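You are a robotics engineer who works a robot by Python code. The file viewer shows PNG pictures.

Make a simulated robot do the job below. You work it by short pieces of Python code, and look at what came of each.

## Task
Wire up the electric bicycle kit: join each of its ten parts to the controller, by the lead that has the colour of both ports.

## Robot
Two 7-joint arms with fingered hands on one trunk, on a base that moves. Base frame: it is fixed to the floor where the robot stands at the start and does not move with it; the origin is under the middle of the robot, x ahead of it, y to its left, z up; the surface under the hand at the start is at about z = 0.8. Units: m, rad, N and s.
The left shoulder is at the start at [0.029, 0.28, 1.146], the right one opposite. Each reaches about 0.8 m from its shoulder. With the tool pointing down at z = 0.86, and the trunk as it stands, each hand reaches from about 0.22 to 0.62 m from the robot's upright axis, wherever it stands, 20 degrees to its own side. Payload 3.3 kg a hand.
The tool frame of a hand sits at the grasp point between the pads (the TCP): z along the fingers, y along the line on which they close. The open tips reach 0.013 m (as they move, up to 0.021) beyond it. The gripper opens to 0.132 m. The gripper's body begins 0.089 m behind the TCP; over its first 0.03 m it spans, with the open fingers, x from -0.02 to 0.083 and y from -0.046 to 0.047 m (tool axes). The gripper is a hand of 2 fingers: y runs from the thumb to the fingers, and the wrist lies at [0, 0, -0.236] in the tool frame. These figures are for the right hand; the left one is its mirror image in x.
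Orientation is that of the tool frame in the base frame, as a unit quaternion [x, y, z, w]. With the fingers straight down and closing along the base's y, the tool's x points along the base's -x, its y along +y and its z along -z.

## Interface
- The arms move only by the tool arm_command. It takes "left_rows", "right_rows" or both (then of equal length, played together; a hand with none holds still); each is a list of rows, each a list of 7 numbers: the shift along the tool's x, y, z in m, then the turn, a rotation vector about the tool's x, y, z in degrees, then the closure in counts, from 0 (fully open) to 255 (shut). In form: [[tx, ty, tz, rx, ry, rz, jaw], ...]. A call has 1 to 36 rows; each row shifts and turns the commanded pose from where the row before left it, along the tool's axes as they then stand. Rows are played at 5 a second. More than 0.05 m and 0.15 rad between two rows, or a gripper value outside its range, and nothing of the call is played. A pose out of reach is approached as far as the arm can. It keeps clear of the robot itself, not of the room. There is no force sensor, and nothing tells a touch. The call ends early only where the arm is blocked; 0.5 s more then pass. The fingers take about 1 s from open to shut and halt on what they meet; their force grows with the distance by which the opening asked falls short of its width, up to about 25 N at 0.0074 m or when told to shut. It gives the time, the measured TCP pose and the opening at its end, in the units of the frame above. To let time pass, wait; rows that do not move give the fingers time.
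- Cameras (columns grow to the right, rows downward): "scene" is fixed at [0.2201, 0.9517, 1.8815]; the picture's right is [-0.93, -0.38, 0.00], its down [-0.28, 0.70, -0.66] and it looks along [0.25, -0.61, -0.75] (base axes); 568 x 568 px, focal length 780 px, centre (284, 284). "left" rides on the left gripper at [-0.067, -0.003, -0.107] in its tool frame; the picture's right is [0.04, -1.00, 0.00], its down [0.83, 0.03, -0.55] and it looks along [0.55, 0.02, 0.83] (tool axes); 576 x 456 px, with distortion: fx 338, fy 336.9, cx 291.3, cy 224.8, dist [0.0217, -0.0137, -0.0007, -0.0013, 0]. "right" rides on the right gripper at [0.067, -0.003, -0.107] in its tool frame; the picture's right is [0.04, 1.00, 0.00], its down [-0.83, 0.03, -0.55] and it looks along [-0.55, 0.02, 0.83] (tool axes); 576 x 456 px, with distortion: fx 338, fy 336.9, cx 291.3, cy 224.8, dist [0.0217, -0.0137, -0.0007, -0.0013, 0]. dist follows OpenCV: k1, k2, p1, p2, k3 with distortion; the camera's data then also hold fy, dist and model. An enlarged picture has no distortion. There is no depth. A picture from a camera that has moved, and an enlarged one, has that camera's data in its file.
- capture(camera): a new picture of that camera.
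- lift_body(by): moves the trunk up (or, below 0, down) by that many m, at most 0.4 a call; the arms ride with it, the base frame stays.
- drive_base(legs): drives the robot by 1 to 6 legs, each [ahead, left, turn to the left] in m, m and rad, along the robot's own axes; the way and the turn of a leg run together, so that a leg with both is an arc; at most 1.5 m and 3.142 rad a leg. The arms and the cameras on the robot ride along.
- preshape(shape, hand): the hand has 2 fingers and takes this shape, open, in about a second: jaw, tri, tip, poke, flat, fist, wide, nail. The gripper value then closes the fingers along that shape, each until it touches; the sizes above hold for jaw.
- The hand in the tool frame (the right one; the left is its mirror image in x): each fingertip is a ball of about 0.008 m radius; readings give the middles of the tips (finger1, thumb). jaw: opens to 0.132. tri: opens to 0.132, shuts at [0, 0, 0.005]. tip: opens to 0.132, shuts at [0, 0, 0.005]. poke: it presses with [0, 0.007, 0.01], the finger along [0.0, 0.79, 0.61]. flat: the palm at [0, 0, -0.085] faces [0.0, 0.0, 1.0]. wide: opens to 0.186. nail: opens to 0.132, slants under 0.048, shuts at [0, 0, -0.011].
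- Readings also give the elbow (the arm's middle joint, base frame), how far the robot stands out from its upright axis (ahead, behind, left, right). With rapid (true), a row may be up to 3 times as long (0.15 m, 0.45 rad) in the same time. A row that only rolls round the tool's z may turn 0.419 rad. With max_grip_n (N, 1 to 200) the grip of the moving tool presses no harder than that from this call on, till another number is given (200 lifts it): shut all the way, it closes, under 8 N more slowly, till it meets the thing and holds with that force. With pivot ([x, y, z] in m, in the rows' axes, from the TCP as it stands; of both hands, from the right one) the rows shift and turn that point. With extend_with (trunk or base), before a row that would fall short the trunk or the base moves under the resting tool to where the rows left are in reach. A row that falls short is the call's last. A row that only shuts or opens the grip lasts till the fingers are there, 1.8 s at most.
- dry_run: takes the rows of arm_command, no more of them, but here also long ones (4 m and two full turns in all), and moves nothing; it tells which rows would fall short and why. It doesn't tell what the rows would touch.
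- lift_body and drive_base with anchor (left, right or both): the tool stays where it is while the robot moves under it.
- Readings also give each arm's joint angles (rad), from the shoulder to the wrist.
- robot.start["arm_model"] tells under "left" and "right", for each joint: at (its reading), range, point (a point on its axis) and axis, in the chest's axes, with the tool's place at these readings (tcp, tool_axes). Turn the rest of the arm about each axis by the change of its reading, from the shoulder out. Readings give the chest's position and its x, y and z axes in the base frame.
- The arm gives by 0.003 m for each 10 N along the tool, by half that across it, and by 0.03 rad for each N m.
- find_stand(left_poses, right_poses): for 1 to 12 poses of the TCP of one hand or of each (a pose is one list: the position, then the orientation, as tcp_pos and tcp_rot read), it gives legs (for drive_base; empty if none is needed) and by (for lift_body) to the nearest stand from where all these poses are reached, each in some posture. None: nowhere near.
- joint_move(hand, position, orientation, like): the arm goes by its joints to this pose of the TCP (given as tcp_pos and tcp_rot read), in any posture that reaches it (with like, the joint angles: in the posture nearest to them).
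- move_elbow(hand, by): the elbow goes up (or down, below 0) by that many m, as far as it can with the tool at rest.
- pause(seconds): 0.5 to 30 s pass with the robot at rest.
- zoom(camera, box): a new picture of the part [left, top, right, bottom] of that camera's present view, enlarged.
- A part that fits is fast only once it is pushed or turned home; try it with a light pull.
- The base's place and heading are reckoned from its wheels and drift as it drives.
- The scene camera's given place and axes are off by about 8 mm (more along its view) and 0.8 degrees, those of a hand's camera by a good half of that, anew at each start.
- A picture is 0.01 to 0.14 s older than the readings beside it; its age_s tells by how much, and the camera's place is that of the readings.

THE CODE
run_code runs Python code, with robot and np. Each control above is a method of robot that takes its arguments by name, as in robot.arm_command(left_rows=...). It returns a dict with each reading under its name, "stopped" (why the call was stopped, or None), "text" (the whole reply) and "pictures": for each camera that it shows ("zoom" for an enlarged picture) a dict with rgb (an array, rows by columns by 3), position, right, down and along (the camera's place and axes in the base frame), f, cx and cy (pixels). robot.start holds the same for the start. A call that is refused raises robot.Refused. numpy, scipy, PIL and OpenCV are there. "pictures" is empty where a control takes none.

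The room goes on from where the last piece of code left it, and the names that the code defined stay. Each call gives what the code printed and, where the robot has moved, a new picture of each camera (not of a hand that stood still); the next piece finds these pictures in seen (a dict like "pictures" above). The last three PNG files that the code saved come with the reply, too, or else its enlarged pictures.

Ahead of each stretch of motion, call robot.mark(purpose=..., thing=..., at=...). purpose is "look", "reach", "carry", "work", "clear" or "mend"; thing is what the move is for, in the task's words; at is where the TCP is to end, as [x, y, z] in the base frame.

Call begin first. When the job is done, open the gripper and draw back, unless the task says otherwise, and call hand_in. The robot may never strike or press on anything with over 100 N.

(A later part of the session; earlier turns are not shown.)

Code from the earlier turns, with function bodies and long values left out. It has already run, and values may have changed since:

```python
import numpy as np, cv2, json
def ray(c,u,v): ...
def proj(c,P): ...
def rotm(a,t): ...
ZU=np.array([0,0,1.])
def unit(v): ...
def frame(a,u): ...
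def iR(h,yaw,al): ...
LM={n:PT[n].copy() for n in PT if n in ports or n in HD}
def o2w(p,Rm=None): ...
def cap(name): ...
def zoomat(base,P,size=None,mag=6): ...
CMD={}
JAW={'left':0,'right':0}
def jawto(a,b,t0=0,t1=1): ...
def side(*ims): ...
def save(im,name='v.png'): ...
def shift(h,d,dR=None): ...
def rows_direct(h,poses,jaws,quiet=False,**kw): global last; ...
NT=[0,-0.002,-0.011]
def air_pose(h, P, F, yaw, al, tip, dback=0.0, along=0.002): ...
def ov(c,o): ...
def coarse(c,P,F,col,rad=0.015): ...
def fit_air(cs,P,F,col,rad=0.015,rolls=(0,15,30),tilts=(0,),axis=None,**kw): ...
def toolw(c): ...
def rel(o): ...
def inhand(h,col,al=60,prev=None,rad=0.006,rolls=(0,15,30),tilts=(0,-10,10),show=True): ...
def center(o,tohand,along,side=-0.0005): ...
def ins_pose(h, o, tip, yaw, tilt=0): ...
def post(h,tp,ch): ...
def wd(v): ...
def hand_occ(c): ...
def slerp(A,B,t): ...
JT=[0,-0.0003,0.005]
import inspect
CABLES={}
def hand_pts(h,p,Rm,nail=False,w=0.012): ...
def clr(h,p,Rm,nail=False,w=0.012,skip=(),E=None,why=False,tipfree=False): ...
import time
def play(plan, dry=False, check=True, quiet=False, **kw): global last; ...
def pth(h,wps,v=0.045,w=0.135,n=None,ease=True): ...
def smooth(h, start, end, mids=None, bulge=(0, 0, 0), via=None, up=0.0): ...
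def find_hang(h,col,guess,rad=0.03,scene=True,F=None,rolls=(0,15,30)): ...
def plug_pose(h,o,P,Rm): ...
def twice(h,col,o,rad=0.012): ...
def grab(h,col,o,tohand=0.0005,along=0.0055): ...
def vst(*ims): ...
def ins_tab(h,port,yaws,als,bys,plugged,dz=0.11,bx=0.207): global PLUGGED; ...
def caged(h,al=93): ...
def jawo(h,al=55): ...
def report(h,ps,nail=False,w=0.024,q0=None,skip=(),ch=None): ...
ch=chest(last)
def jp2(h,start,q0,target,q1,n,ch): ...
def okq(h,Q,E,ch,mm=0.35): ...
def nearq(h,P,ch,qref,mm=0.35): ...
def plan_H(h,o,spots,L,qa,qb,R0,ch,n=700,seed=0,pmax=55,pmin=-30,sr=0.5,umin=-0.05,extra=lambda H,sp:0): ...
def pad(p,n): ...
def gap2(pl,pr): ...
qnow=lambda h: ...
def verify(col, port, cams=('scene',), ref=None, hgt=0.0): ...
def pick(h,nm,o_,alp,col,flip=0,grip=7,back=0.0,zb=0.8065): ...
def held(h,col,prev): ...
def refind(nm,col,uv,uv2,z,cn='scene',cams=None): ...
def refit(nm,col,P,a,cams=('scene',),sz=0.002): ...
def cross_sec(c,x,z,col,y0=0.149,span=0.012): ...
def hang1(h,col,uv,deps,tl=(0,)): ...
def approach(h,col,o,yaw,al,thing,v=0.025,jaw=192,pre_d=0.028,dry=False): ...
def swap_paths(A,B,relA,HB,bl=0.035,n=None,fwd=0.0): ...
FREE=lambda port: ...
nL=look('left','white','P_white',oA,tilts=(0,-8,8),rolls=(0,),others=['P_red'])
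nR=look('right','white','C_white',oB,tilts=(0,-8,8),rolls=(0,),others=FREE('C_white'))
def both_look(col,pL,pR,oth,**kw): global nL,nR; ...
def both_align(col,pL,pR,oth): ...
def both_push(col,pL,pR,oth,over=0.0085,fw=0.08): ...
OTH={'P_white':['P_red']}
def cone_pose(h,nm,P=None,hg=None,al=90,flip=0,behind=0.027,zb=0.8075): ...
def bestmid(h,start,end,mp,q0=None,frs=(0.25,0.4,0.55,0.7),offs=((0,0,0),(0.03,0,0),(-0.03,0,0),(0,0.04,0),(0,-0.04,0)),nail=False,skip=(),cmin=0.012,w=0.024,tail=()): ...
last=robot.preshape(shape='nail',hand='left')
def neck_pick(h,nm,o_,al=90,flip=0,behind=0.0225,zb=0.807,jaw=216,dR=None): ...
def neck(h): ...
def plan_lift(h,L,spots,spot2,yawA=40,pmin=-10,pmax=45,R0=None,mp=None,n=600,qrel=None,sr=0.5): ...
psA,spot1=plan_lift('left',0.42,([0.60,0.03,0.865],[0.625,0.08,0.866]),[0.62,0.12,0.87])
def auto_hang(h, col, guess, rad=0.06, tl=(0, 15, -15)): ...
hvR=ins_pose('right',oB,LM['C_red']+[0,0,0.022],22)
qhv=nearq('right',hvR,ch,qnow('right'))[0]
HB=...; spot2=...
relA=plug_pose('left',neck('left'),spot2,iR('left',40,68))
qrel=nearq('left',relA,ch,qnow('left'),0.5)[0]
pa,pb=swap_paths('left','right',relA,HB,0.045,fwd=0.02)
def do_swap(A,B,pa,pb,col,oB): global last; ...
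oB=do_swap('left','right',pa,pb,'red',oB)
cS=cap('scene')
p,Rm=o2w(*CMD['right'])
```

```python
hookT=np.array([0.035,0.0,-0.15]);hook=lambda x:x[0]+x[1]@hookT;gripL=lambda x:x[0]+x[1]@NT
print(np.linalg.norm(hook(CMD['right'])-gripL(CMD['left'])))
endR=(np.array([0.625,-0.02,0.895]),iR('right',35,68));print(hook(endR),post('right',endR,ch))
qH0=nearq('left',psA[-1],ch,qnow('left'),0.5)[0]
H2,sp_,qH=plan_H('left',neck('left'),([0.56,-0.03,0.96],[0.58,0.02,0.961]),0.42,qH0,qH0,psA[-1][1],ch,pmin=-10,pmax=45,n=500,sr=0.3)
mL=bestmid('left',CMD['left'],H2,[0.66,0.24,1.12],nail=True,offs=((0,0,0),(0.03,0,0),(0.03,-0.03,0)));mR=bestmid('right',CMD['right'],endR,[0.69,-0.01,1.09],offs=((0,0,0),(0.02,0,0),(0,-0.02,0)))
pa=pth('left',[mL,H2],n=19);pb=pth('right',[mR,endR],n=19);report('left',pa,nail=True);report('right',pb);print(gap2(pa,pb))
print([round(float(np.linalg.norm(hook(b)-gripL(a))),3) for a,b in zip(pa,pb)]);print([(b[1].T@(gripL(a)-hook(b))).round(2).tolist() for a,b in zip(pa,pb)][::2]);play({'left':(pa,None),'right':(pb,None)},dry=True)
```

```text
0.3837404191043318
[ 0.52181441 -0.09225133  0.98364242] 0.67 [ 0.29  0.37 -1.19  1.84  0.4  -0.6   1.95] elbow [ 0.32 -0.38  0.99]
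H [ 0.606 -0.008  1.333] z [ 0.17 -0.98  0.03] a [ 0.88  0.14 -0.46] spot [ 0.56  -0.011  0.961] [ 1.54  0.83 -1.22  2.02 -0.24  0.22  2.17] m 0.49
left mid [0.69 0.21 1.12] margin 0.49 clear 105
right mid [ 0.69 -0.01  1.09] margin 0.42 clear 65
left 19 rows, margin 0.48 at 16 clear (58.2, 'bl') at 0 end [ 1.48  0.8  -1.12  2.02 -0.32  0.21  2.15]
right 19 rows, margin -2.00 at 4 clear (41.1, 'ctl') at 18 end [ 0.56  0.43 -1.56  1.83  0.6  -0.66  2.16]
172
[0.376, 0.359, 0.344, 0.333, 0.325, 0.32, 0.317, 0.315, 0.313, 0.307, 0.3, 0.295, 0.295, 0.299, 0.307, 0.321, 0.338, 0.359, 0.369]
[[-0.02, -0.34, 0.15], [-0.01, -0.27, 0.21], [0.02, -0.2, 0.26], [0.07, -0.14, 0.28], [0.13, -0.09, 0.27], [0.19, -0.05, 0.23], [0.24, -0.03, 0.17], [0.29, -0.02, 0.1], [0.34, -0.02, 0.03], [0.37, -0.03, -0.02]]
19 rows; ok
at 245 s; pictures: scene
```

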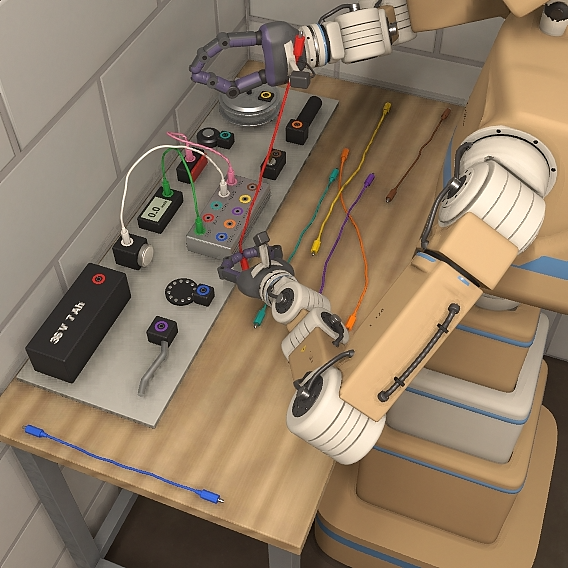

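```python
H2=(H2[0]+[0,0.01,0.025],H2[1]);pa=pth('left',[mL,H2],n=22);pb=pth('right',[mR,endR],n=22)
robot.mark(purpose='mend',thing='red lead',at=[float(x) for x in H2[0]])
play({'left':(pa,None),'right':(pb,jawto(255,192,0.3,0.8))},max_grip_n=8);time.sleep(2.9)
save(side(robot.zoom(camera='scene',box=[230,20,450,240])['pictures']['zoom']['rgb']))
```

```text
left t 250.3 p [0.6038, 0.0009, 1.3623] err mm/mrad [-2.3 -0.7  4.2] [ 0. -3. -3.] w 0.0 marg 0.49 stop None
right t 250.3 p [0.6237, -0.0198, 0.8936] err mm/mrad [-1.3  0.2 -1.4] [-0. -2.  1.] w 0.0336 marg 0.57 stop None
at 253 s; pictures: scene, right, left, v.png
```

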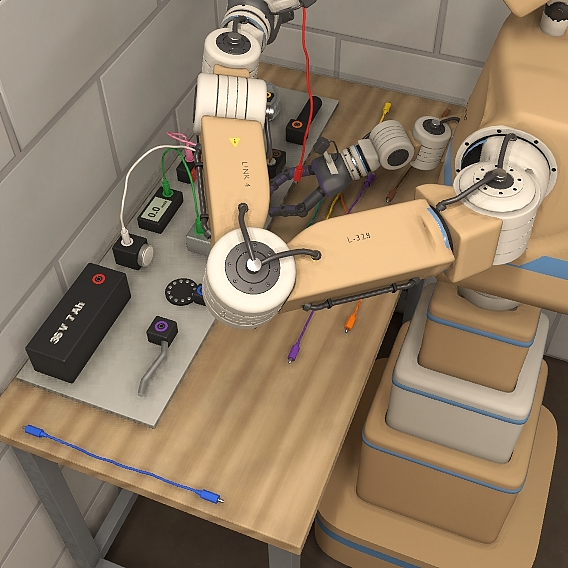

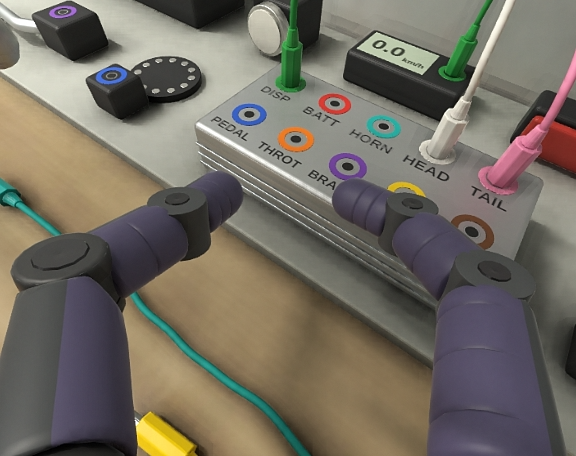

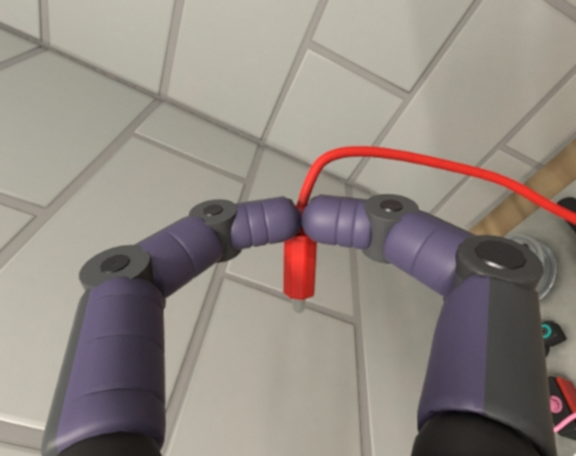

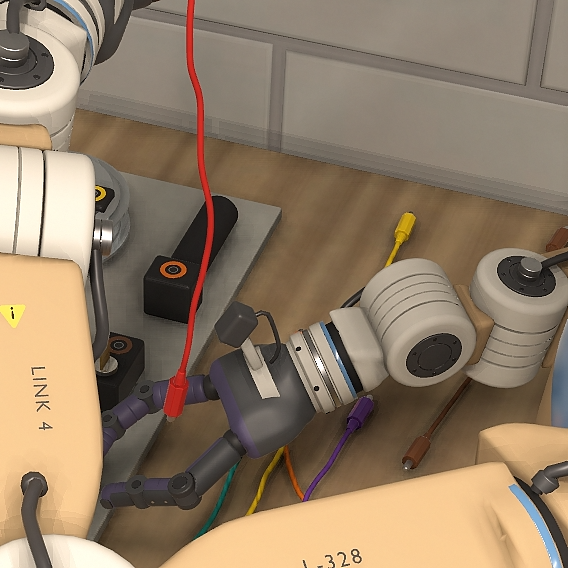

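```python
from scipy.optimize import minimize
def rod(X,e0,e1,Lc,lg=0.062,floor=0.803,it=300):
    # quasi-static rod; e=(point,exit direction) or None for a free end with the plug's weight
    n=len(X)-1;ds=Lc/n;EI=lg**3;ks=4000*EI/ds**3*0.02
    def f(x):
        Y=x.reshape(-1,3).copy()
        if e0 is not None: Y[0]=e0[0]
        if e1 is not None: Y[-1]=e1[0]
        D=np.diff(Y,axis=0);l=np.linalg.norm(D,axis=1);T=D/l[:,None];E=0.5*ks*((l-ds)**2).sum();gT=np.zeros_like(T);dT=np.diff(T,axis=0);E+=0.5*EI/ds*(dT**2).sum();gT[1:]+=EI/ds*dT;gT[:-1]-=EI/ds*dT
        for e,i,sg in((e0,0,1),(e1,-1,-1)):
            if e is not None: d=T[i]-sg*e[1];E+=0.5*EI/ds*(d@d);gT[i]+=EI/ds*d
        gD=ks*(l-ds)[:,None]*T+(gT-T*(gT*T).sum(1)[:,None])/l[:,None];G=np.zeros_like(Y);G[1:]+=gD;G[:-1]-=gD
        w=np.full(n+1,ds);w[0]+=0.08*(e0 is None);w[-1]+=0.08*(e1 is None);E+=w@Y[:,2];G[:,2]+=w;pz=np.maximum(0,floor-Y[:,2]);E+=25*(pz**2).sum();G[:,2]-=50*pz
        if e0 is not None: G[0]=0
        if e1 is not None: G[-1]=0
        return E*1e3,G.ravel()*1e3
    Y=minimize(f,X.ravel(),jac=True,method='L-BFGS-B',options=dict(maxiter=it,maxcor=20,ftol=1e-12)).x.reshape(-1,3)
    if e0 is not None: Y[0]=e0[0]
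    if e1 is not None: Y[-1]=e1[0]
    return Y
def endof(o,x): a=x[1]@o['Ft'][:,0];return (x[0]+x[1]@o['Pt']-a*0.023,-a)
def simcable(L,hA,oA,pa,hB,oB,pb,X=None,verbose=True,others=True):
    n=max(len(pa),len(pb));pa,pb=pad(pa,n),pad(pb,n);Lc=L-0.046;out=[];worst={}
    if X is None:
        a,b=endof(oA,pa[0]),endof(oB,pb[0]);t=np.linspace(0,1,21)[:,None];X=(1-t)**3*a[0]+3*t*(1-t)**2*(a[0]+a[1]*0.08)+3*t*t*(1-t)*(b[0]+b[1]*0.08)+t**3*b[0];X=rod(X,a,b,Lc,it=1500)
    for k,(xa,xb) in enumerate(zip(pa,pb)):
        a,b=endof(oA,xa),endof(oB,xb);t=np.linspace(0,1,len(X))[:,None];X=X+(1-t)*(a[0]-X[0])+t*(b[0]-X[-1]);X=rod(X,a,b,Lc);out.append(X);r={}
        for h,x in((hA,xa),(hB,xb)):
            Y,rr=hand_pts(h,*x);r[h+' cam']=(np.linalg.norm(X[:,None]-Y[None,20:22],axis=2)-rr[20:22]).min();r[h+' body']=(np.linalg.norm(X[:,None]-Y[None,22:],axis=2)-rr[22:]).min()
        r['slack']=Lc-np.linalg.norm(a[0]-b[0])-0.02*(2-(a[1]-b[1])@unit(b[0]-a[0]))
        if others:
            for kk,C in CABLES.items(): r[kk]=np.linalg.norm(X[:,None]-C[None],axis=2).min()
        for kk,v in r.items():
            if kk not in worst or v<worst[kk][0]: worst[kk]=(v,k)
    if verbose: print('  cable:',{k:(round(v*1e3),i) for k,(v,i) in worst.items() if v<0.07})
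    return out,worst
gB=(np.array([0.6267,0.0124,0.8773]),ins_pose('right',oB,[0,0,0],15)[1]);keep=dict(CMD);CMD['left']=psA[-1];CMD['right']=gB
t0=time.time()
for bl,br,fx in((0.045,0.045,0),(0.12,0.08,0.03),(0.17,0.10,0.04)):
    pa=pth('left',smooth('left',CMD['left'],relA,bulge=[fx,bl,0]),n=17);pb=pth('right',smooth('right',CMD['right'],HB,bulge=[0.02,-br,0]),n=17);simcable(0.42,'left',neck('left'),pa,'right',oB,pb)
CMD.update(keep);print(time.time()-t0)
```

```text
cable: {'right cam': (23, 0), 'right body': (65, 1), 'slack': (-7, 16)}
  cable: {'right cam': (31, 0), 'slack': (-7, 16)}
  cable: {'right cam': (36, 0), 'slack': (-7, 16)}
9.220048427581787
at 253 s; pictures: none, as the robot has not moved
```

```python
H3=(psA[-1][0]+[0,0.045,0.012],psA[-1][1]);ps=pth('left',[(np.array([0.665,0.085,1.33]),slerp(CMD['left'][1],H3[1],0.6)),H3],v=0.02);report('left',ps,nail=True)
robot.mark(purpose='mend',thing='red lead',at=[float(x) for x in H3[0]])
play({'left':(ps,None)});time.sleep(2.9)
oB=auto_hang('right','red',np.array([0.632,0.052,0.876]));save(side(robot.capture(camera='right')['pictures']['right']['rgb'],oB['im']))
```

```text
left 11 rows, margin 0.53 at 10 clear (204.4, 'back') at 9 end [ 1.22  1.04 -1.13  1.99 -0.2   0.25  2.16]
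left t 256.0 p [0.6723, 0.0926, 1.2448] err mm/mrad [-0.1  2.1  0.5] [ 2.  1. -0.] w 0.0 marg 0.50 stop None
   0.1533315450503731 [0.6329 0.0536 0.8745] [6.3 0.3] 113 167
   0.17624315523031392 [0.6329 0.0536 0.8745] [6.3 0.3] 113 167
   0.1991547654102547 [0.6328 0.0536 0.8745] [6.3 0.3] 112 167
along 18.9 tohand -45.5 side -58.0 mm; alpha 62.8 sidetilt 3.1 roll 1.4; n 120/167 rms 0.09
at 260 s; pictures: scene, left, v.png
```

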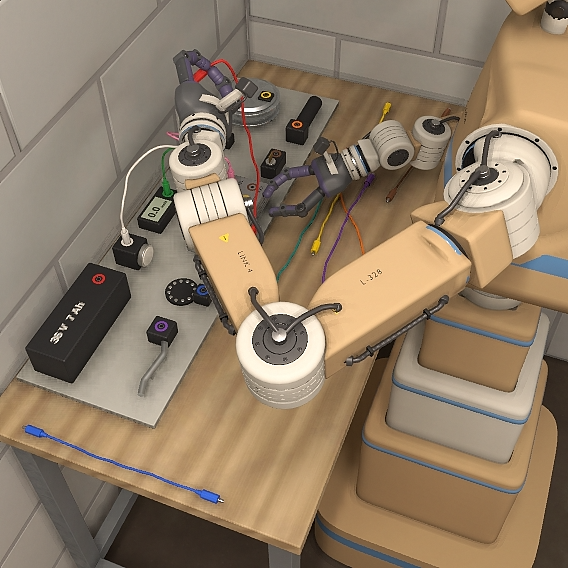

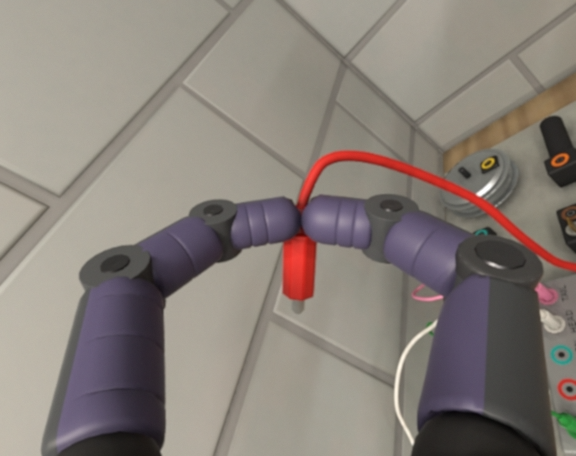

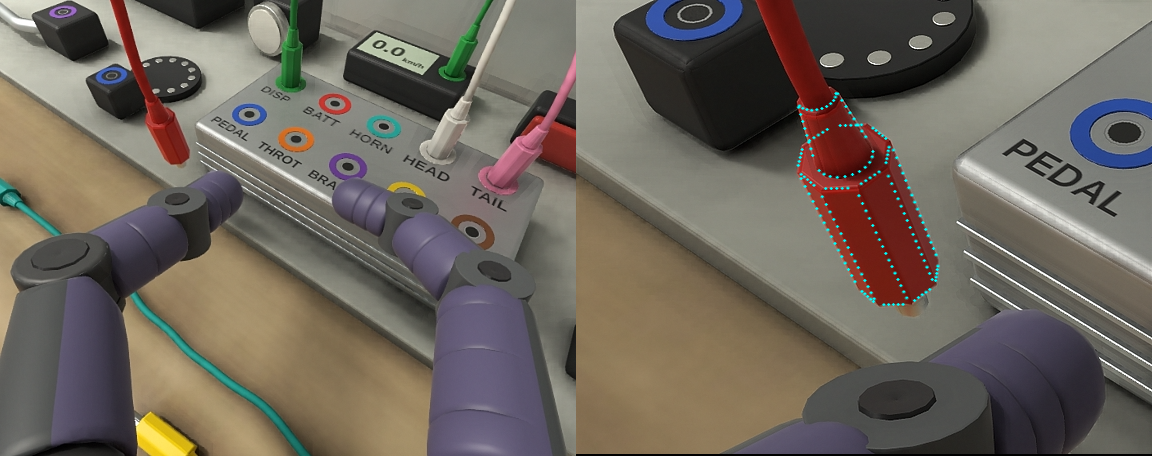

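```python
oB=approach('right','red',oB,35,57,'red lead',v=0.02)
```

```text
right 6 rows, margin 0.39 at 4 clear (28.5, 'ctl') at 5 end [ 0.14 -0.   -0.93  1.66  0.28 -0.67  1.56]
right t 262.3 p [0.6265, 0.0535, 0.8806] err mm/mrad [-0.7  1.1 -1.7] [ 2. -1. -4.] w 0.0334 marg 0.35 stop None
[0.6404 0.059  0.8745] tilt [6.9 2.5] along 7.3 tohand -9.9 side -0.6 mm; alpha 55.3 sidetilt -1.2 roll 6.3; n 107/152 rms 0.11 [152]
[0.6399 0.0587 0.8753] tilt [7.3 2.6] along 6.5 tohand -9.4 side -0.5 mm; alpha 55.0 sidetilt -1.1 roll 0.6; n 99/145 rms 0.10 [145]
at 262 s; pictures: scene, right, v.png
```

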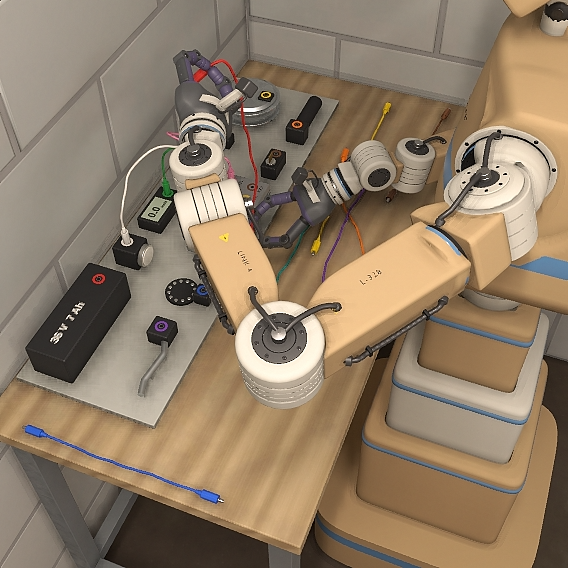

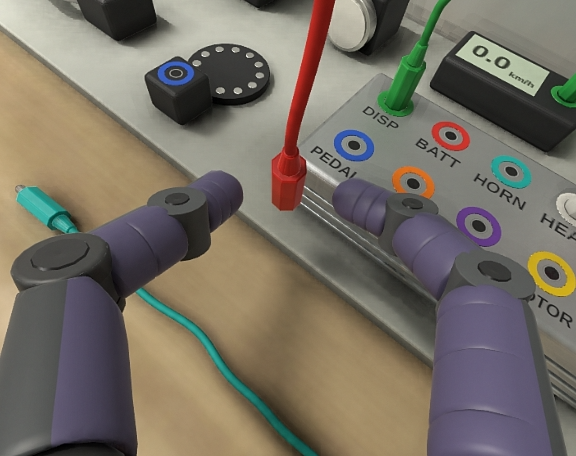

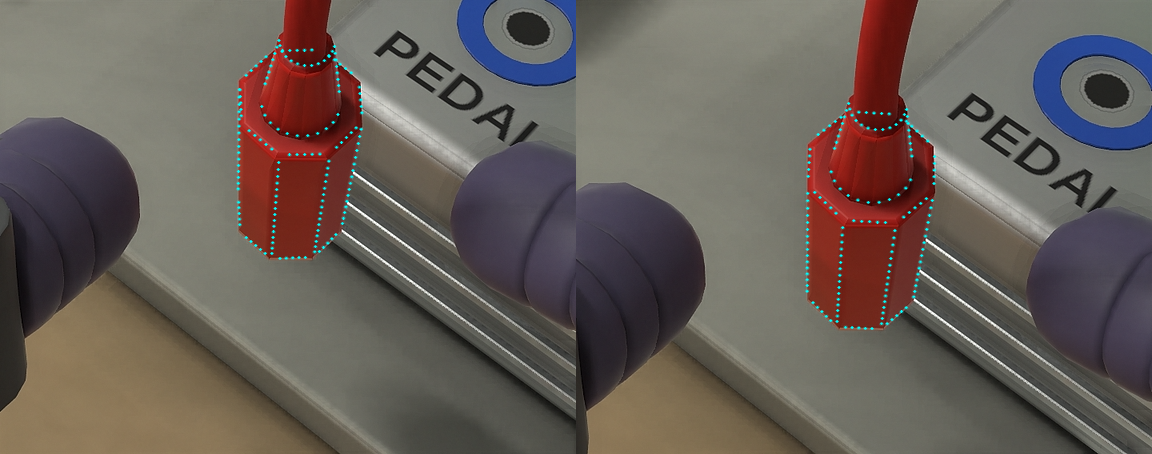

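```python
def grab2(h,col,o,tohand=0.0005,along=0.0055):
    # move in, check at rest, then shut
    g=shift(h,center(o,tohand,along));rows_direct(h,[g,g],[207,207],quiet=True)
    o=find_hang(h,col,o['P'],rad=0.004,scene=False,F=o['F'],rolls=(0,-5,5));d=center(o,tohand,along);a=wd(o['F'][:,0]);d=d-a*(a@d)
    if np.linalg.norm(d)>0.004: print('moved again; not shut');return o
    g=shift(h,d*0.8) if np.linalg.norm(d)>0.0008 else CMD[h]
    rows_direct(h,[g,g] if g is not CMD[h] else [g],[207,255] if g is not CMD[h] else [255],max_grip_n=5)
    return inhand(h,col,prev=o,rolls=(0,),tilts=(0,-10,10))
oB=grab2('right','red',oB);save(side(ov(oB['c'],oB)))
```

```text
[0.6405 0.0608 0.876 ] tilt [7.4 2.8] along 5.3 tohand 0.1 side -0.8 mm; alpha 54.8 sidetilt -1.1 roll 0.1; n 86/136 rms 0.13 [136]
right t 264.3 p [0.6337, 0.0582, 0.8817] err mm/mrad [-1.4 -0.3 -0.9] [ 2. -1. -4.] w 0.0097 marg 0.33 stop None
right along 3.3 tohand 1.3 side -0.2 mm; alpha 52.9 sidetilt -1.3 roll 2.7; n 91/118 rms 0.11
at 264 s; pictures: scene, right, v.png
```

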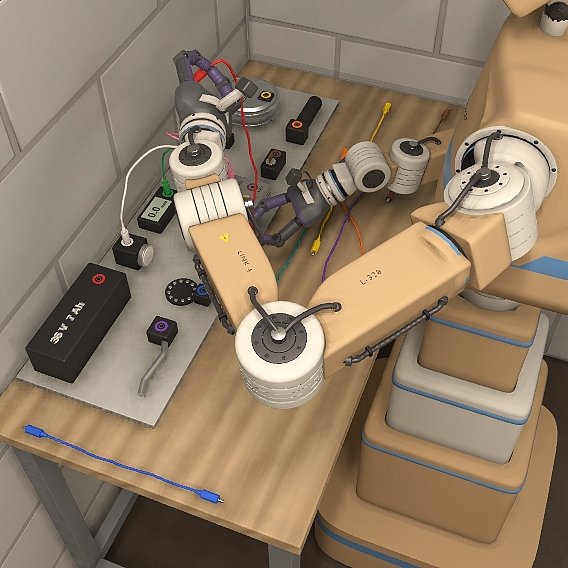

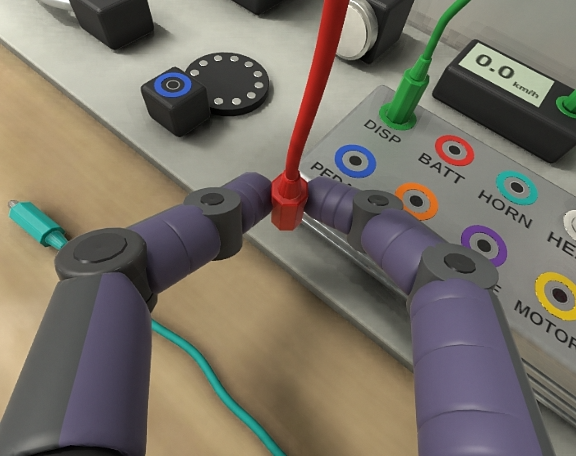

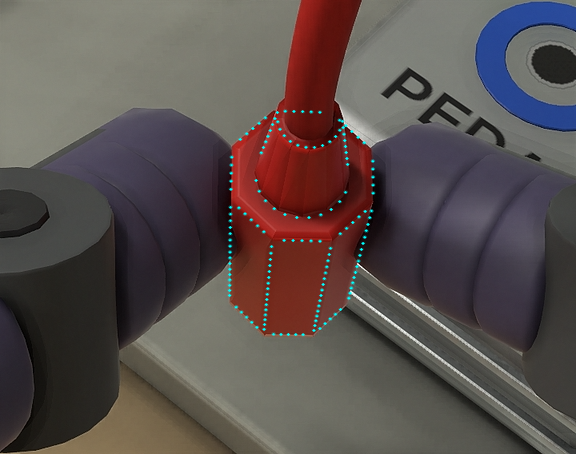

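```python
hvR=ins_pose('right',oB,LM['C_red']+[0,0,0.022],22);qhv=nearq('right',hvR,ch,qnow('right'))[0]
HB,spot2,qB=plan_H('right',oB,([0.60,0.08,0.865],[0.63,0.15,0.866]),0.42,qnow('right'),qhv,iR('right',55,70),ch,pmax=62,pmin=35,n=900,sr=0.35,umin=0.1)
relA=plug_pose('left',neck('left'),spot2+[0,0,0.02],iR('left',45,72));print(relA[0],post('left',relA,ch))
def wide_swap(A,B,relA,HB,L,oB,sep,shareB=0.25,fx=(0.03,0.02),n=None,frB=0.4):
    sg=1 if A=='left' else -1;ma=(CMD[A][0]+relA[0])/2;mb=(CMD[B][0]+HB[0])/2;need=sep-sg*(ma-mb)[1]
    wa=[(ma+[fx[0],sg*need*(1-shareB),0],slerp(CMD[A][1],relA[1],0.5)),relA];wb=[(mb+[fx[1],-sg*need*shareB,0],slerp(CMD[B][1],HB[1],frB)),HB]
    def arc(h,w):
        (m,Rm),(e,Re)=w;s0,R0_=CMD[h];c=2*m-(s0+e)/2
        return [((1-t)**2*s0+2*t*(1-t)*c+t*t*e,slerp(R0_,Rm,2*t) if t<0.5 else slerp(Rm,Re,2*t-1)) for t in(0.25,0.5,0.75)]+[(e,Re)]
    wa,wb=arc(A,wa),arc(B,wb);n=n or max(len(pth(A,wa,v=0.035,w=0.11)),len(pth(B,wb,v=0.035,w=0.11)))
    pa,pb=pth(A,wa,n=n),pth(B,wb,n=n);report(A,pa,nail=True);report(B,pb);print('gap',gap2(*((pa,pb) if A=='left' else (pb,pa))),'dist',[round(float(np.linalg.norm(a[0]-b[0])),2) for a,b in zip(pa,pb)][::2]);play({A:(pa,None),B:(pb,None)},dry=True)
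    Xs,w_=simcable(L,A,neck(A),[CMD[A]]+pa,B,oB,[CMD[B]]+pb);return pa,pb,Xs
pa,pb,Xs=wide_swap('left','right',relA,HB,0.42,oB,0.28)
```

```text
H [0.66  0.119 1.225] z [ 0.36  0.83 -0.42] a [ 0.8   0.08 -0.59] spot [0.6   0.114 0.866] [ 1.49  0.1  -0.99  1.59 -1.   -0.32  2.08] m 0.46
[0.6078801  0.10683112 0.90539016] 0.54 [ 0.49  0.93 -1.4   1.97  0.32 -0.19  2.33] elbow [0.32 0.48 1.08]
left 18 rows, margin 0.53 at 17 clear (69.9, 'bl') at 17 end [ 0.38  0.91 -1.26  1.98  0.24 -0.2   2.29]
right 18 rows, margin 0.37 at 0 clear (33.1, 'ctl') at 0 end [ 1.5   0.12 -0.99  1.6  -1.   -0.32  2.09]
gap 198 dist [0.35, 0.31, 0.28, 0.27, 0.28, 0.26, 0.25, 0.27, 0.31]
18 rows; ok
  cable: {'right cam': (33, 1), 'slack': (-6, 0)}
at 264 s; pictures: scene
```

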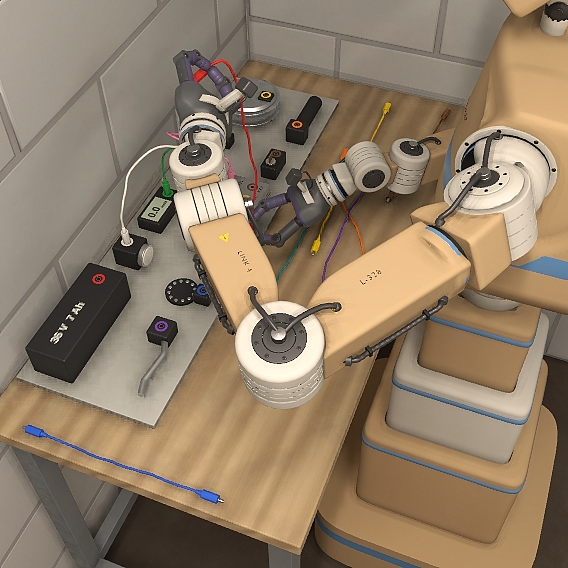

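```python
def do_swap(A,B,pa,pb,col,oB):
    global last
    robot.mark(purpose='carry',thing=col+' lead',at=[float(x) for x in pb[-1][0]])
    play({A:(pa,None),B:(pb,None)},max_grip_n=12)
    if not(0.006<last[B+'_width']<0.013): print('grip doubtful');return oB
    oB=inhand(B,col,prev=oB,rolls=(0,),tilts=(0,-10,10));save(side(ov(oB['c'],oB)));return oB
oB=do_swap('left','right',pa,pb,'red',oB)
```

```text
left t 268.4 p [0.6084, 0.1057, 0.9068] err mm/mrad [ 0.5 -1.1  1.4] [-0. -2. -2.] w 0.0 marg 0.51 stop None
right t 268.4 p [0.6606, 0.1198, 1.2231] err mm/mrad [ 0.3  0.7 -1.5] [-0. -4. -3.] w 0.0085 marg 0.23 stop None
right along 3.6 tohand 0.9 side 0.6 mm; alpha 53.1 sidetilt 0.5 roll 3.2; n 67/83 rms 0.09
at 269 s; pictures: scene, right, left, v.png
```

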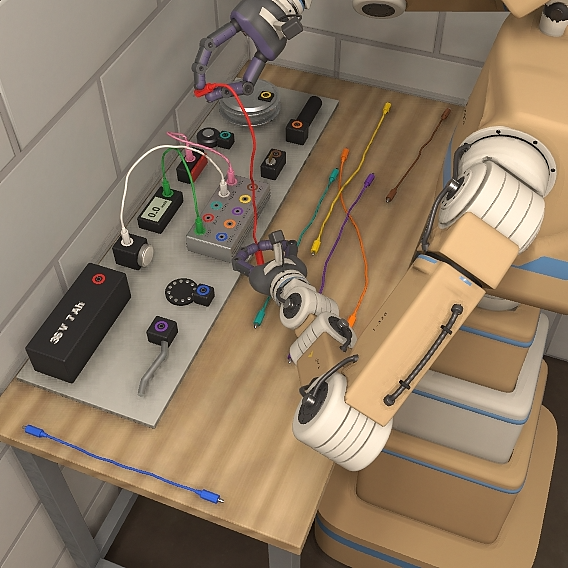

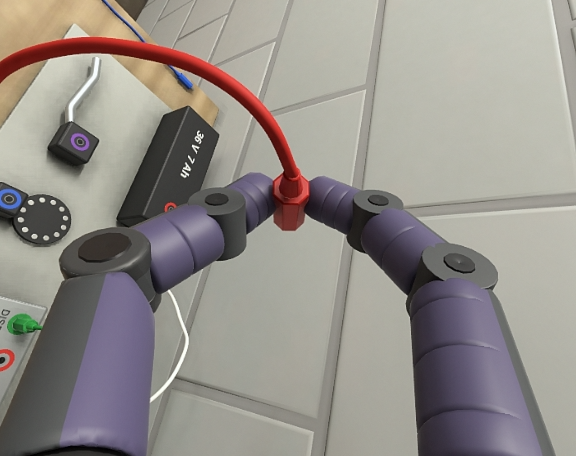

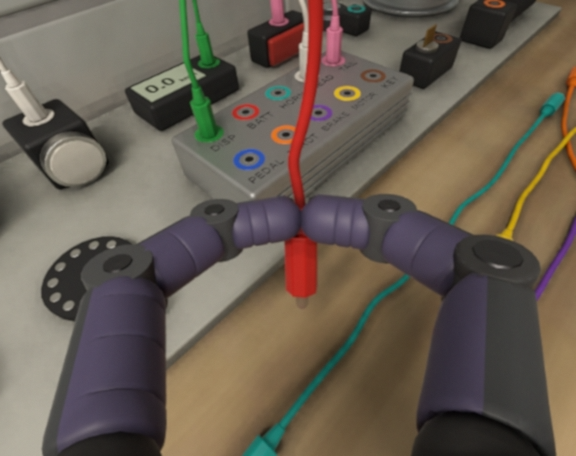

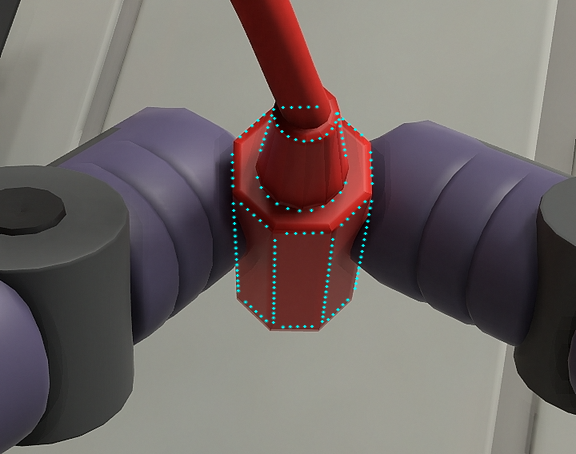

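```python
def let_hang(A,col,guess):
    global last
    robot.mark(purpose='reach',thing=col+' lead',at=[float(x) for x in guess])
    last=robot.preshape(shape='jaw',hand=A);JAW[A]=0;time.sleep(2.9)
    o=auto_hang(A,col,np.array(guess),rad=0.05);save(side(robot.capture(camera=A)['pictures'][A]['rgb'],o['im']));return o
oA=let_hang('left','red',spot2+[0,0,0.005])
```

```text
0.1313892658814777 [0.6076 0.1262 0.8809] [ 3.1 -5.5] 22 35
   0.15102214469135367 [0.6055 0.1277 0.8867] [ 12.1 -10.4] 29 40
   0.17065502350122963 [0.6077 0.1261 0.8806] [ 2.7 -5.7] 22 34
along 11.1 tohand 28.1 side 12.1 mm; alpha 56.1 sidetilt 1.2 roll 8.0; n 32/40 rms 0.06
at 275 s; pictures: scene, left, v.png
```

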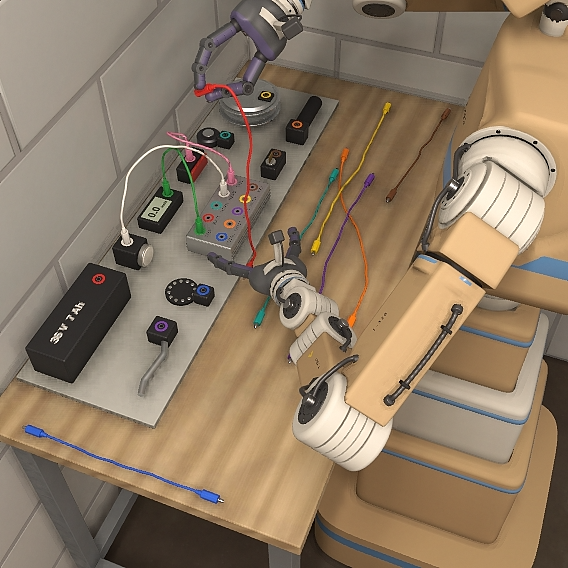

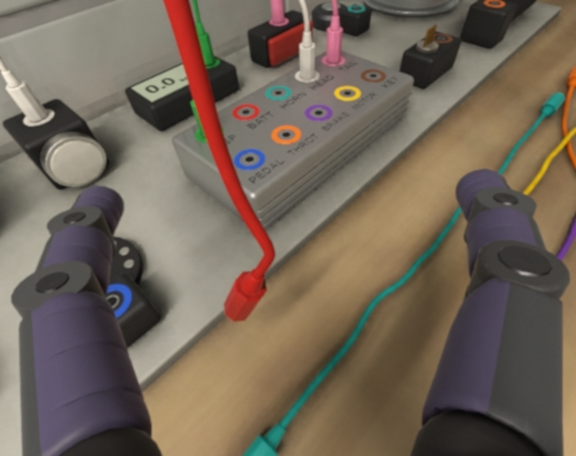

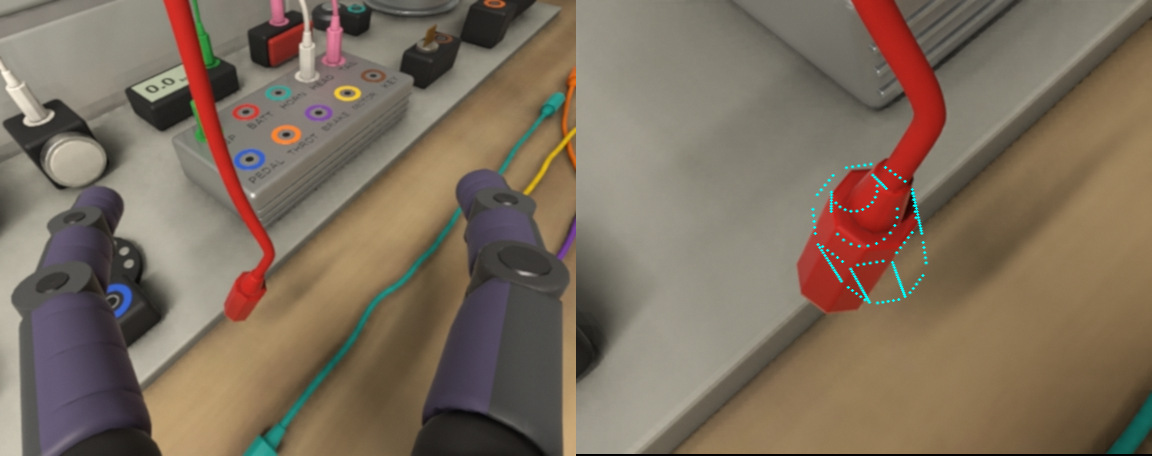

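```python
own_occ=lambda c:hand_occ(c)[:-1]
exec(inspect.getsource(find_hang).replace("occ=hand_occ(cs[0])","occ=hand_occ(cs[0]) if scene else own_occ(cs[0])"))
def fit_any(h,col,P,a0=-ZU,span=(0,-20,20,-38,38),deps=(1,),rad=0.008):
    b=cap(h);Rm=toolw(b)[1];c=zoomat(b,P,size=0.06);F0=frame(a0,-Rm[:,2]);cand=[]
    for t1 in span:
        for t2 in span:
            F=rotm(F0[:,1],np.radians(t1))@rotm(F0[:,2],np.radians(t2))@F0
            for k in deps:
                Pk=c['p']+(P-c['p'])*k;uv,s_=coarse(c,Pk,F,col,rad);cand.append((s_,c['p']+unit(ray(c,*uv))*np.linalg.norm(Pk-c['p']),F))
    cand.sort(key=lambda x:-x[0]);res=[]
    for s_,Pk,F in cand[:5]:
        try: res.append(fit_air([c],Pk,F,col,rad=0,occ=own_occ(c),sp=(.02,.02,.02)))
        except ValueError: pass
    res.sort(key=lambda o:-o['score']);o=res[0];o['c']=c
    for r in res[:3]: print('  ',r['P'].round(4),np.degrees(np.arcsin(r['F'][:2,0])).round(1),round(r['score']),r['N'])
    print(rel(o));o['im']=ov(c,o);return o
def auto_hang(h,col,guess,rad=0.06,span=(0,-20,20,-38,38)):
    b=cap(h);Rm=toolw(b)[1];F=frame(-ZU,-Rm[:,2]);c=zoomat(b,np.array(guess),size=2*rad+0.04);uv,s_=coarse(c,np.array(guess),F,col,rad);P=c['p']+unit(ray(c,*uv))*np.linalg.norm(guess-c['p'])
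    return fit_any(h,col,P,span=span,deps=(0.92,1.08))
oA=auto_hang('left','red',oA['P'],rad=0.02);save(side(oA['im']))
```

```text
[0.6129 0.1329 0.8666] [17.2 13.2] 100 151
   [0.6126 0.1331 0.8671] [17.7 12.2] 98 152
   [0.6054 0.1352 0.8845] [ 24.4 -28.1] 54 103
along 42.9 tohand 24.9 side 21.0 mm; alpha 70.9 sidetilt 21.7 roll 16.5; n 110/151 rms 0.11
at 275 s; pictures: v.png
```

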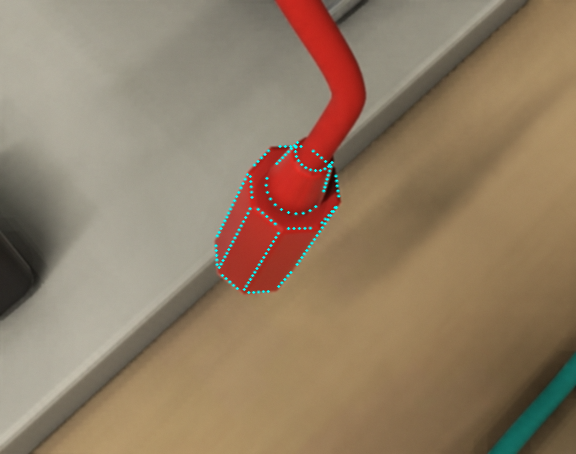

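```python
for yw in(20,45,65):
    g=air_pose('left',oA['P'],oA['F'],yw,56,JT,dback=0.0,along=0.0055);print(yw,g[0].round(3),g[1][:,2].round(2),post('left',g,ch),clr('left',*g,w=0.04,why=True))
def regrasp_go(h,col,o,yaw,al=56,n=6):
    g=air_pose(h,o['P'],o['F'],yaw,al,JT,dback=0.0,along=0.0055);ps=pth(h,[g],v=0.02,w=0.1);ps=pth(h,[g],n=max(n,len(ps)));report(h,ps,w=0.05)
    play({h:(ps,jawto(0,188,0,0.85))});o1,o2=twice(h,col,o);save(side(o1['im'],o2['im']));return o2
```

```text
20 [0.605 0.135 0.874] [ 0.82 -0.37 -0.43] 0.48 [ 0.38  0.8  -1.49  2.03  0.72 -0.6   1.74] elbow [0.31 0.45 1.05] (47.6, 'bl')
45 [0.605 0.135 0.874] [ 0.82 -0.37 -0.43] 0.48 [ 0.38  0.8  -1.49  2.03  0.72 -0.6   1.74] elbow [0.31 0.45 1.05] (47.6, 'bl')
65 [0.608 0.137 0.875] [ 0.32 -0.67 -0.67] 0.66 [ 0.97  0.96 -1.5   1.85 -0.44 -0.07  2.14] elbow [0.39 0.48 1.15] (41.1, 'bl')
at 275 s; pictures: none, as the robot has not moved
```

```python
oA=regrasp_go('left','red',oA,35)
```

```text
left 6 rows, margin 0.46 at 3 clear (47.4, 'bl') at 5 end [ 0.36  0.79 -1.46  2.04  0.72 -0.6   1.71]
left t 276.4 p [0.6061, 0.1369, 0.877] err mm/mrad [0.6 1.5 3.1] [-2. -2. -2.] w 0.0495 marg 0.45 stop None
[0.6101 0.1364 0.8699] tilt [17.3 11.7] along 3.6 tohand 3.3 side 0.9 mm; alpha 55.1 sidetilt -0.9 roll -0.3; n 111/147 rms 0.10 [147]
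[0.6106 0.1386 0.8693] tilt [17.4 11.6] along 4.1 tohand 4.0 side 2.3 mm; alpha 55.0 sidetilt -0.9 roll -1.3; n 118/153 rms 0.10 [153]
at 279 s; pictures: scene, left, v.png
```

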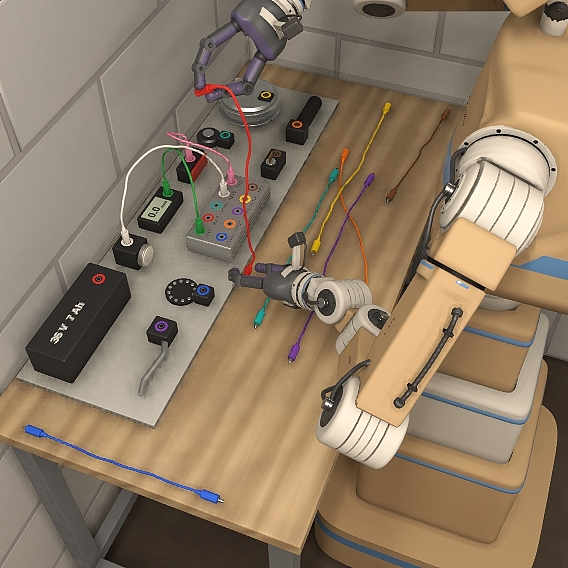

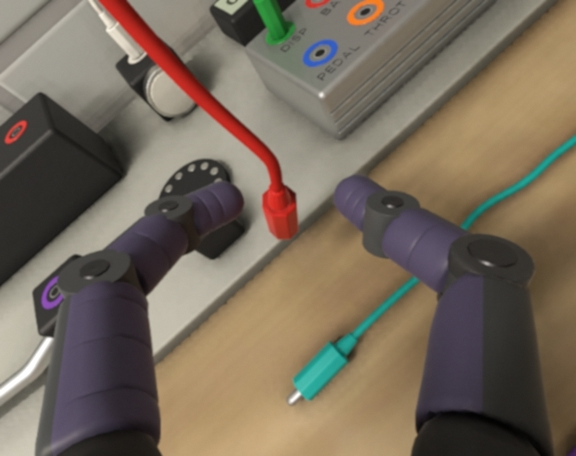

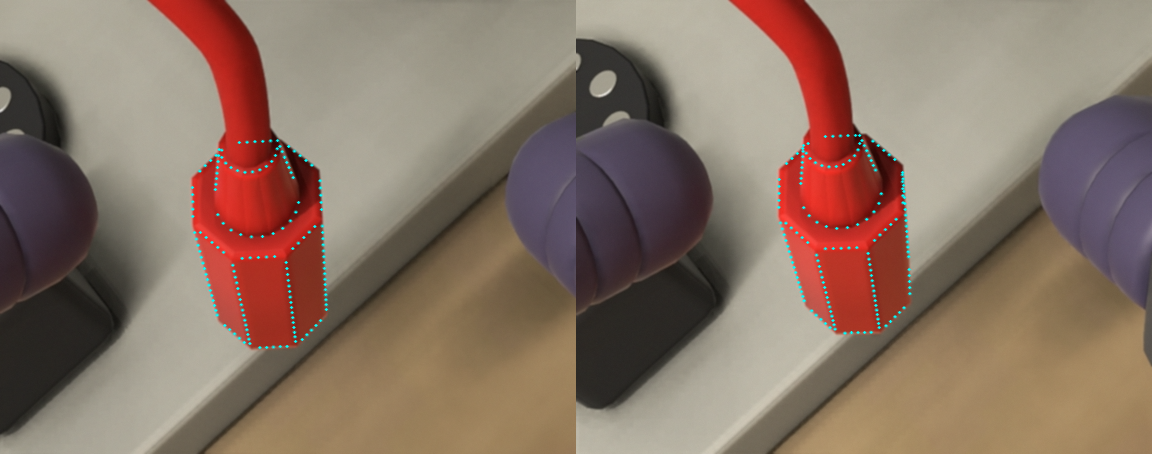

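```python
def watch(h,col,o,n=6,dt=0.12):
    b=cap(h);cs=[]
    for i in range(n): cs.append(zoomat(b,o['P'],size=0.05));time.sleep(dt)
    os_=[];cur=o
    for c in cs:
        cur=fit_air([c],cur['P'],cur['F'],col,rad=0.005,rolls=(0,),occ=own_occ(c));cur['c']=c;os_.append(cur)
    P=np.array([x['P'] for x in os_]);m=dict(os_[-1]);m['P']=P.mean(0);v=unit(m['P']-cs[0]['p']);D=P-m['P'];D=D-np.outer(D@v,v);amp=np.linalg.norm(D,axis=1).max();print('sway %.1f mm;'%(amp*1e3),rel(m));return m,amp
def grab2(h,col,o,tohand=0.0004,along=0.0055):
    g=shift(h,center(o,tohand,along));rows_direct(h,[g,g],[207,207],quiet=True)
    o,amp=watch(h,col,o);d=center(o,tohand,along);a=wd(o['F'][:,0]);d=d-a*(a@d)
    if np.linalg.norm(d)>0.004 or amp>0.0012: print('not shut');return o
    mv_=np.linalg.norm(d)>0.0008;g=shift(h,d*0.8) if mv_ else CMD[h]
    rows_direct(h,[g,g] if mv_ else [g],[207,255] if mv_ else [255],max_grip_n=5)
    return inhand(h,col,prev=o,rolls=(0,),tilts=(0,-10,10))
oA=grab2('left','red',oA);save(side(ov(oA['c'],oA)))
```

```text
sway 0.5 mm; along 6.9 tohand 1.1 side 0.8 mm; alpha 54.2 sidetilt -1.3 roll -4.1; n 108/142 rms 0.10
left t 284.7 p [0.6028, 0.1417, 0.8777] err mm/mrad [-1.1  0.9  1.7] [-5. -4.  1.] w 0.007 marg 0.44 stop None
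left along 4.8 tohand 1.9 side -1.2 mm; alpha 53.7 sidetilt -0.2 roll -1.8; n 97/120 rms 0.09
at 285 s; pictures: scene, left, v.png
```

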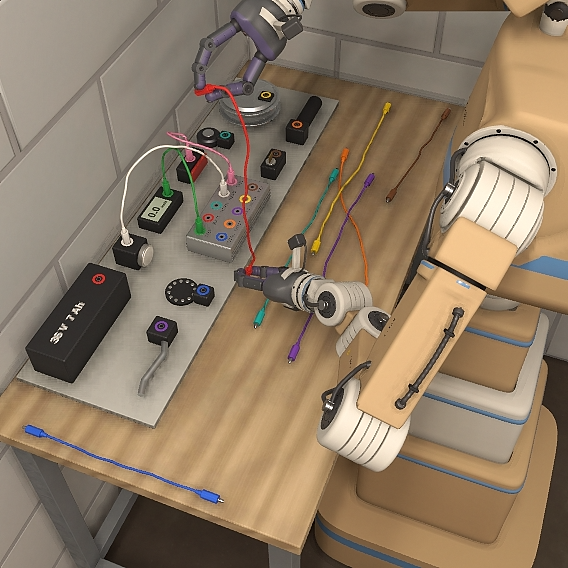

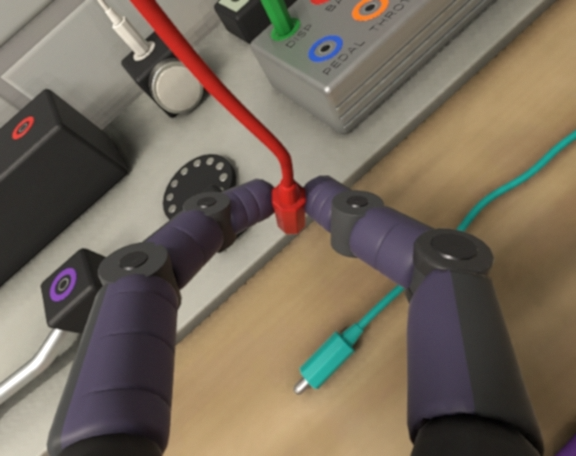

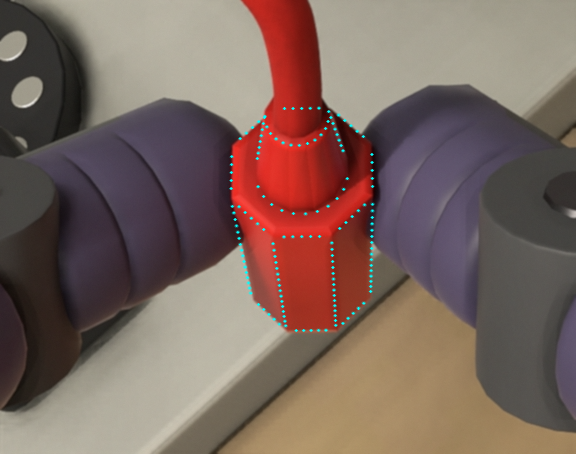

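```python
def carry_plan(A,oA,portA,yawA,B,oB,portB,yawB,L,mA,mB,share=0.7,frontB=(0.03,0.045),frontA=(0.02,0.025),hgt=0.022):
    out={}
    for h,o,port,yaw,mp,fr in((A,oA,portA,yawA,mA,frontA),(B,oB,portB,yawB,mB,frontB)):
        hv=ins_pose(h,o,LM[port]+[0,0,hgt],yaw);f=unit(hv[1][:,2]*[1,1,0]);pre=(hv[0]-f*fr[0]+[0,0,fr[1]],hv[1])
        out[h]=[pre,hv] if mp is None else [bestmid(h,CMD[h],pre,mp,w=0.012,offs=((0,0,0),(0.02,0,0),(0,0.02,0),(0,-0.02,0)),tail=[hv]),pre,hv]
    nB=len(pth(B,out[B],v=0.033,w=0.11));nA=len(pth(A,out[A],v=0.033,w=0.11));nB=max(nB,int(nA/0.9)+1);pb=pth(B,out[B],n=nB);pa=pth(A,out[A],n=max(nA,int(nB*share)))
    report(A,pa,w=0.012);report(B,pb,w=0.012);print('gap',gap2(*((pa,pb) if A=='left' else (pb,pa))),'dist',[round(float(np.linalg.norm(a[0]-b[0])),2) for a,b in zip(pad(pa,len(pb)),pb)][::2]);play({A:(pa,None),B:(pb,None)},dry=True)
    Xs,w_=simcable(L,A,oA,[CMD[A]]+pa,B,oB,[CMD[B]]+pb);return pa,pb,Xs
pa,pb,Xs=carry_plan('left',oA,'P_red',20,'right',oB,'C_red',22,0.42,[0.70,0.21,0.92],[0.69,0.05,1.08])
```

```text
left mid [0.72 0.21 0.92] margin 0.31 clear 45
right mid [0.71 0.05 1.08] margin 0.34 clear 40
left 13 rows, margin 0.15 at 10 clear (30.2, 'bat') at 12 end [ 0.8   0.65 -0.83  1.32 -0.52 -0.42  2.65]
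right 19 rows, margin 0.30 at 0 clear (8.2, 'C_green') at 18 end [ 0.67  0.03 -1.15  1.37  0.12 -0.97  2.34]
gap 144 dist [0.34, 0.28, 0.25, 0.23, 0.24, 0.26, 0.28, 0.27, 0.27, 0.25]
19 rows; ok
  cable: {'left cam': (42, 1), 'slack': (-5, 0), 'green': (14, 19), 'white': (58, 16)}
at 288 s; pictures: scene
```

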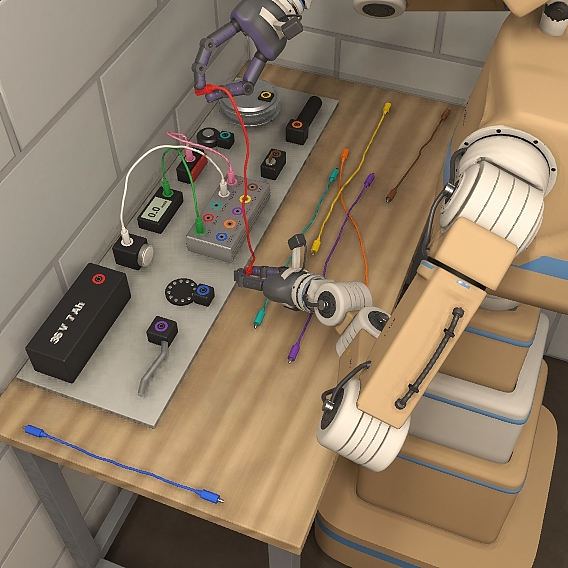

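```python
oA=inhand('left','red',prev=oA,rolls=(0,),tilts=(0,));oB=inhand('right','red',prev=oB,rolls=(0,),tilts=(0,))
def do_carry(A,pa,B,pb,col,pL,pR,oL,oR,oth,grip=12):
    global nL,nR
    robot.mark(purpose='carry',thing=col+' lead',at=[float(x) for x in pb[-1][0]])
    play({A:(pa,None),B:(pb,None)},max_grip_n=grip);nL,nR=oL,oR;both_look(col,pL,pR,oth,tilts=(0,-8,8))
OTH.update({'P_red':[]})
if abs(oA['al']-54)<6: do_carry('left',pa,'right',pb,'red','P_red','C_red',oA,oB,OTH,grip=9)
```

```text
left along 4.6 tohand 2.0 side -0.8 mm; alpha 54.1 sidetilt -0.8 roll -3.3; n 84/110 rms 0.11
right along 4.3 tohand 0.6 side 0.5 mm; alpha 68.6 sidetilt 1.9 roll 3.9; n 97/119 rms 0.09
left t 296.7 p [0.8327, 0.2523, 0.9209] err mm/mrad [-1.9  1.8  1.7] [ 2. -1. -4.] w 0.0073 marg 0.20 stop None
right t 296.7 p [0.7351, 0.024, 0.8926] err mm/mrad [ 0.5  0.5 -0.7] [-4. -2.  0.] w 0.0082 marg 0.41 stop None
left along 4.4 tohand 2.2 side -0.4 mm; alpha 54.1 sidetilt -2.3 roll -6.3; n 107/120 rms 0.07
  P_red ring n 106, view shift [0.4 1.2 0.4] (1 rings); tip xy [-1.   2.4], face height 22.4, tilt [-1.  -1.8], scene edges 0, depth fix -0.0
right along 4.5 tohand 0.2 side 0.3 mm; alpha 67.5 sidetilt 1.1 roll -1.9; n 101/125 rms 0.09
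  C_red ring n 96, view shift [ 0.3  0.3 -1.4] (5 rings); tip xy [-5.1 -2.2], face height 20.4, tilt [-12.8  -5.8], scene edges 79, depth fix -0.5
at 297 s; pictures: scene, right, left, v.png
```

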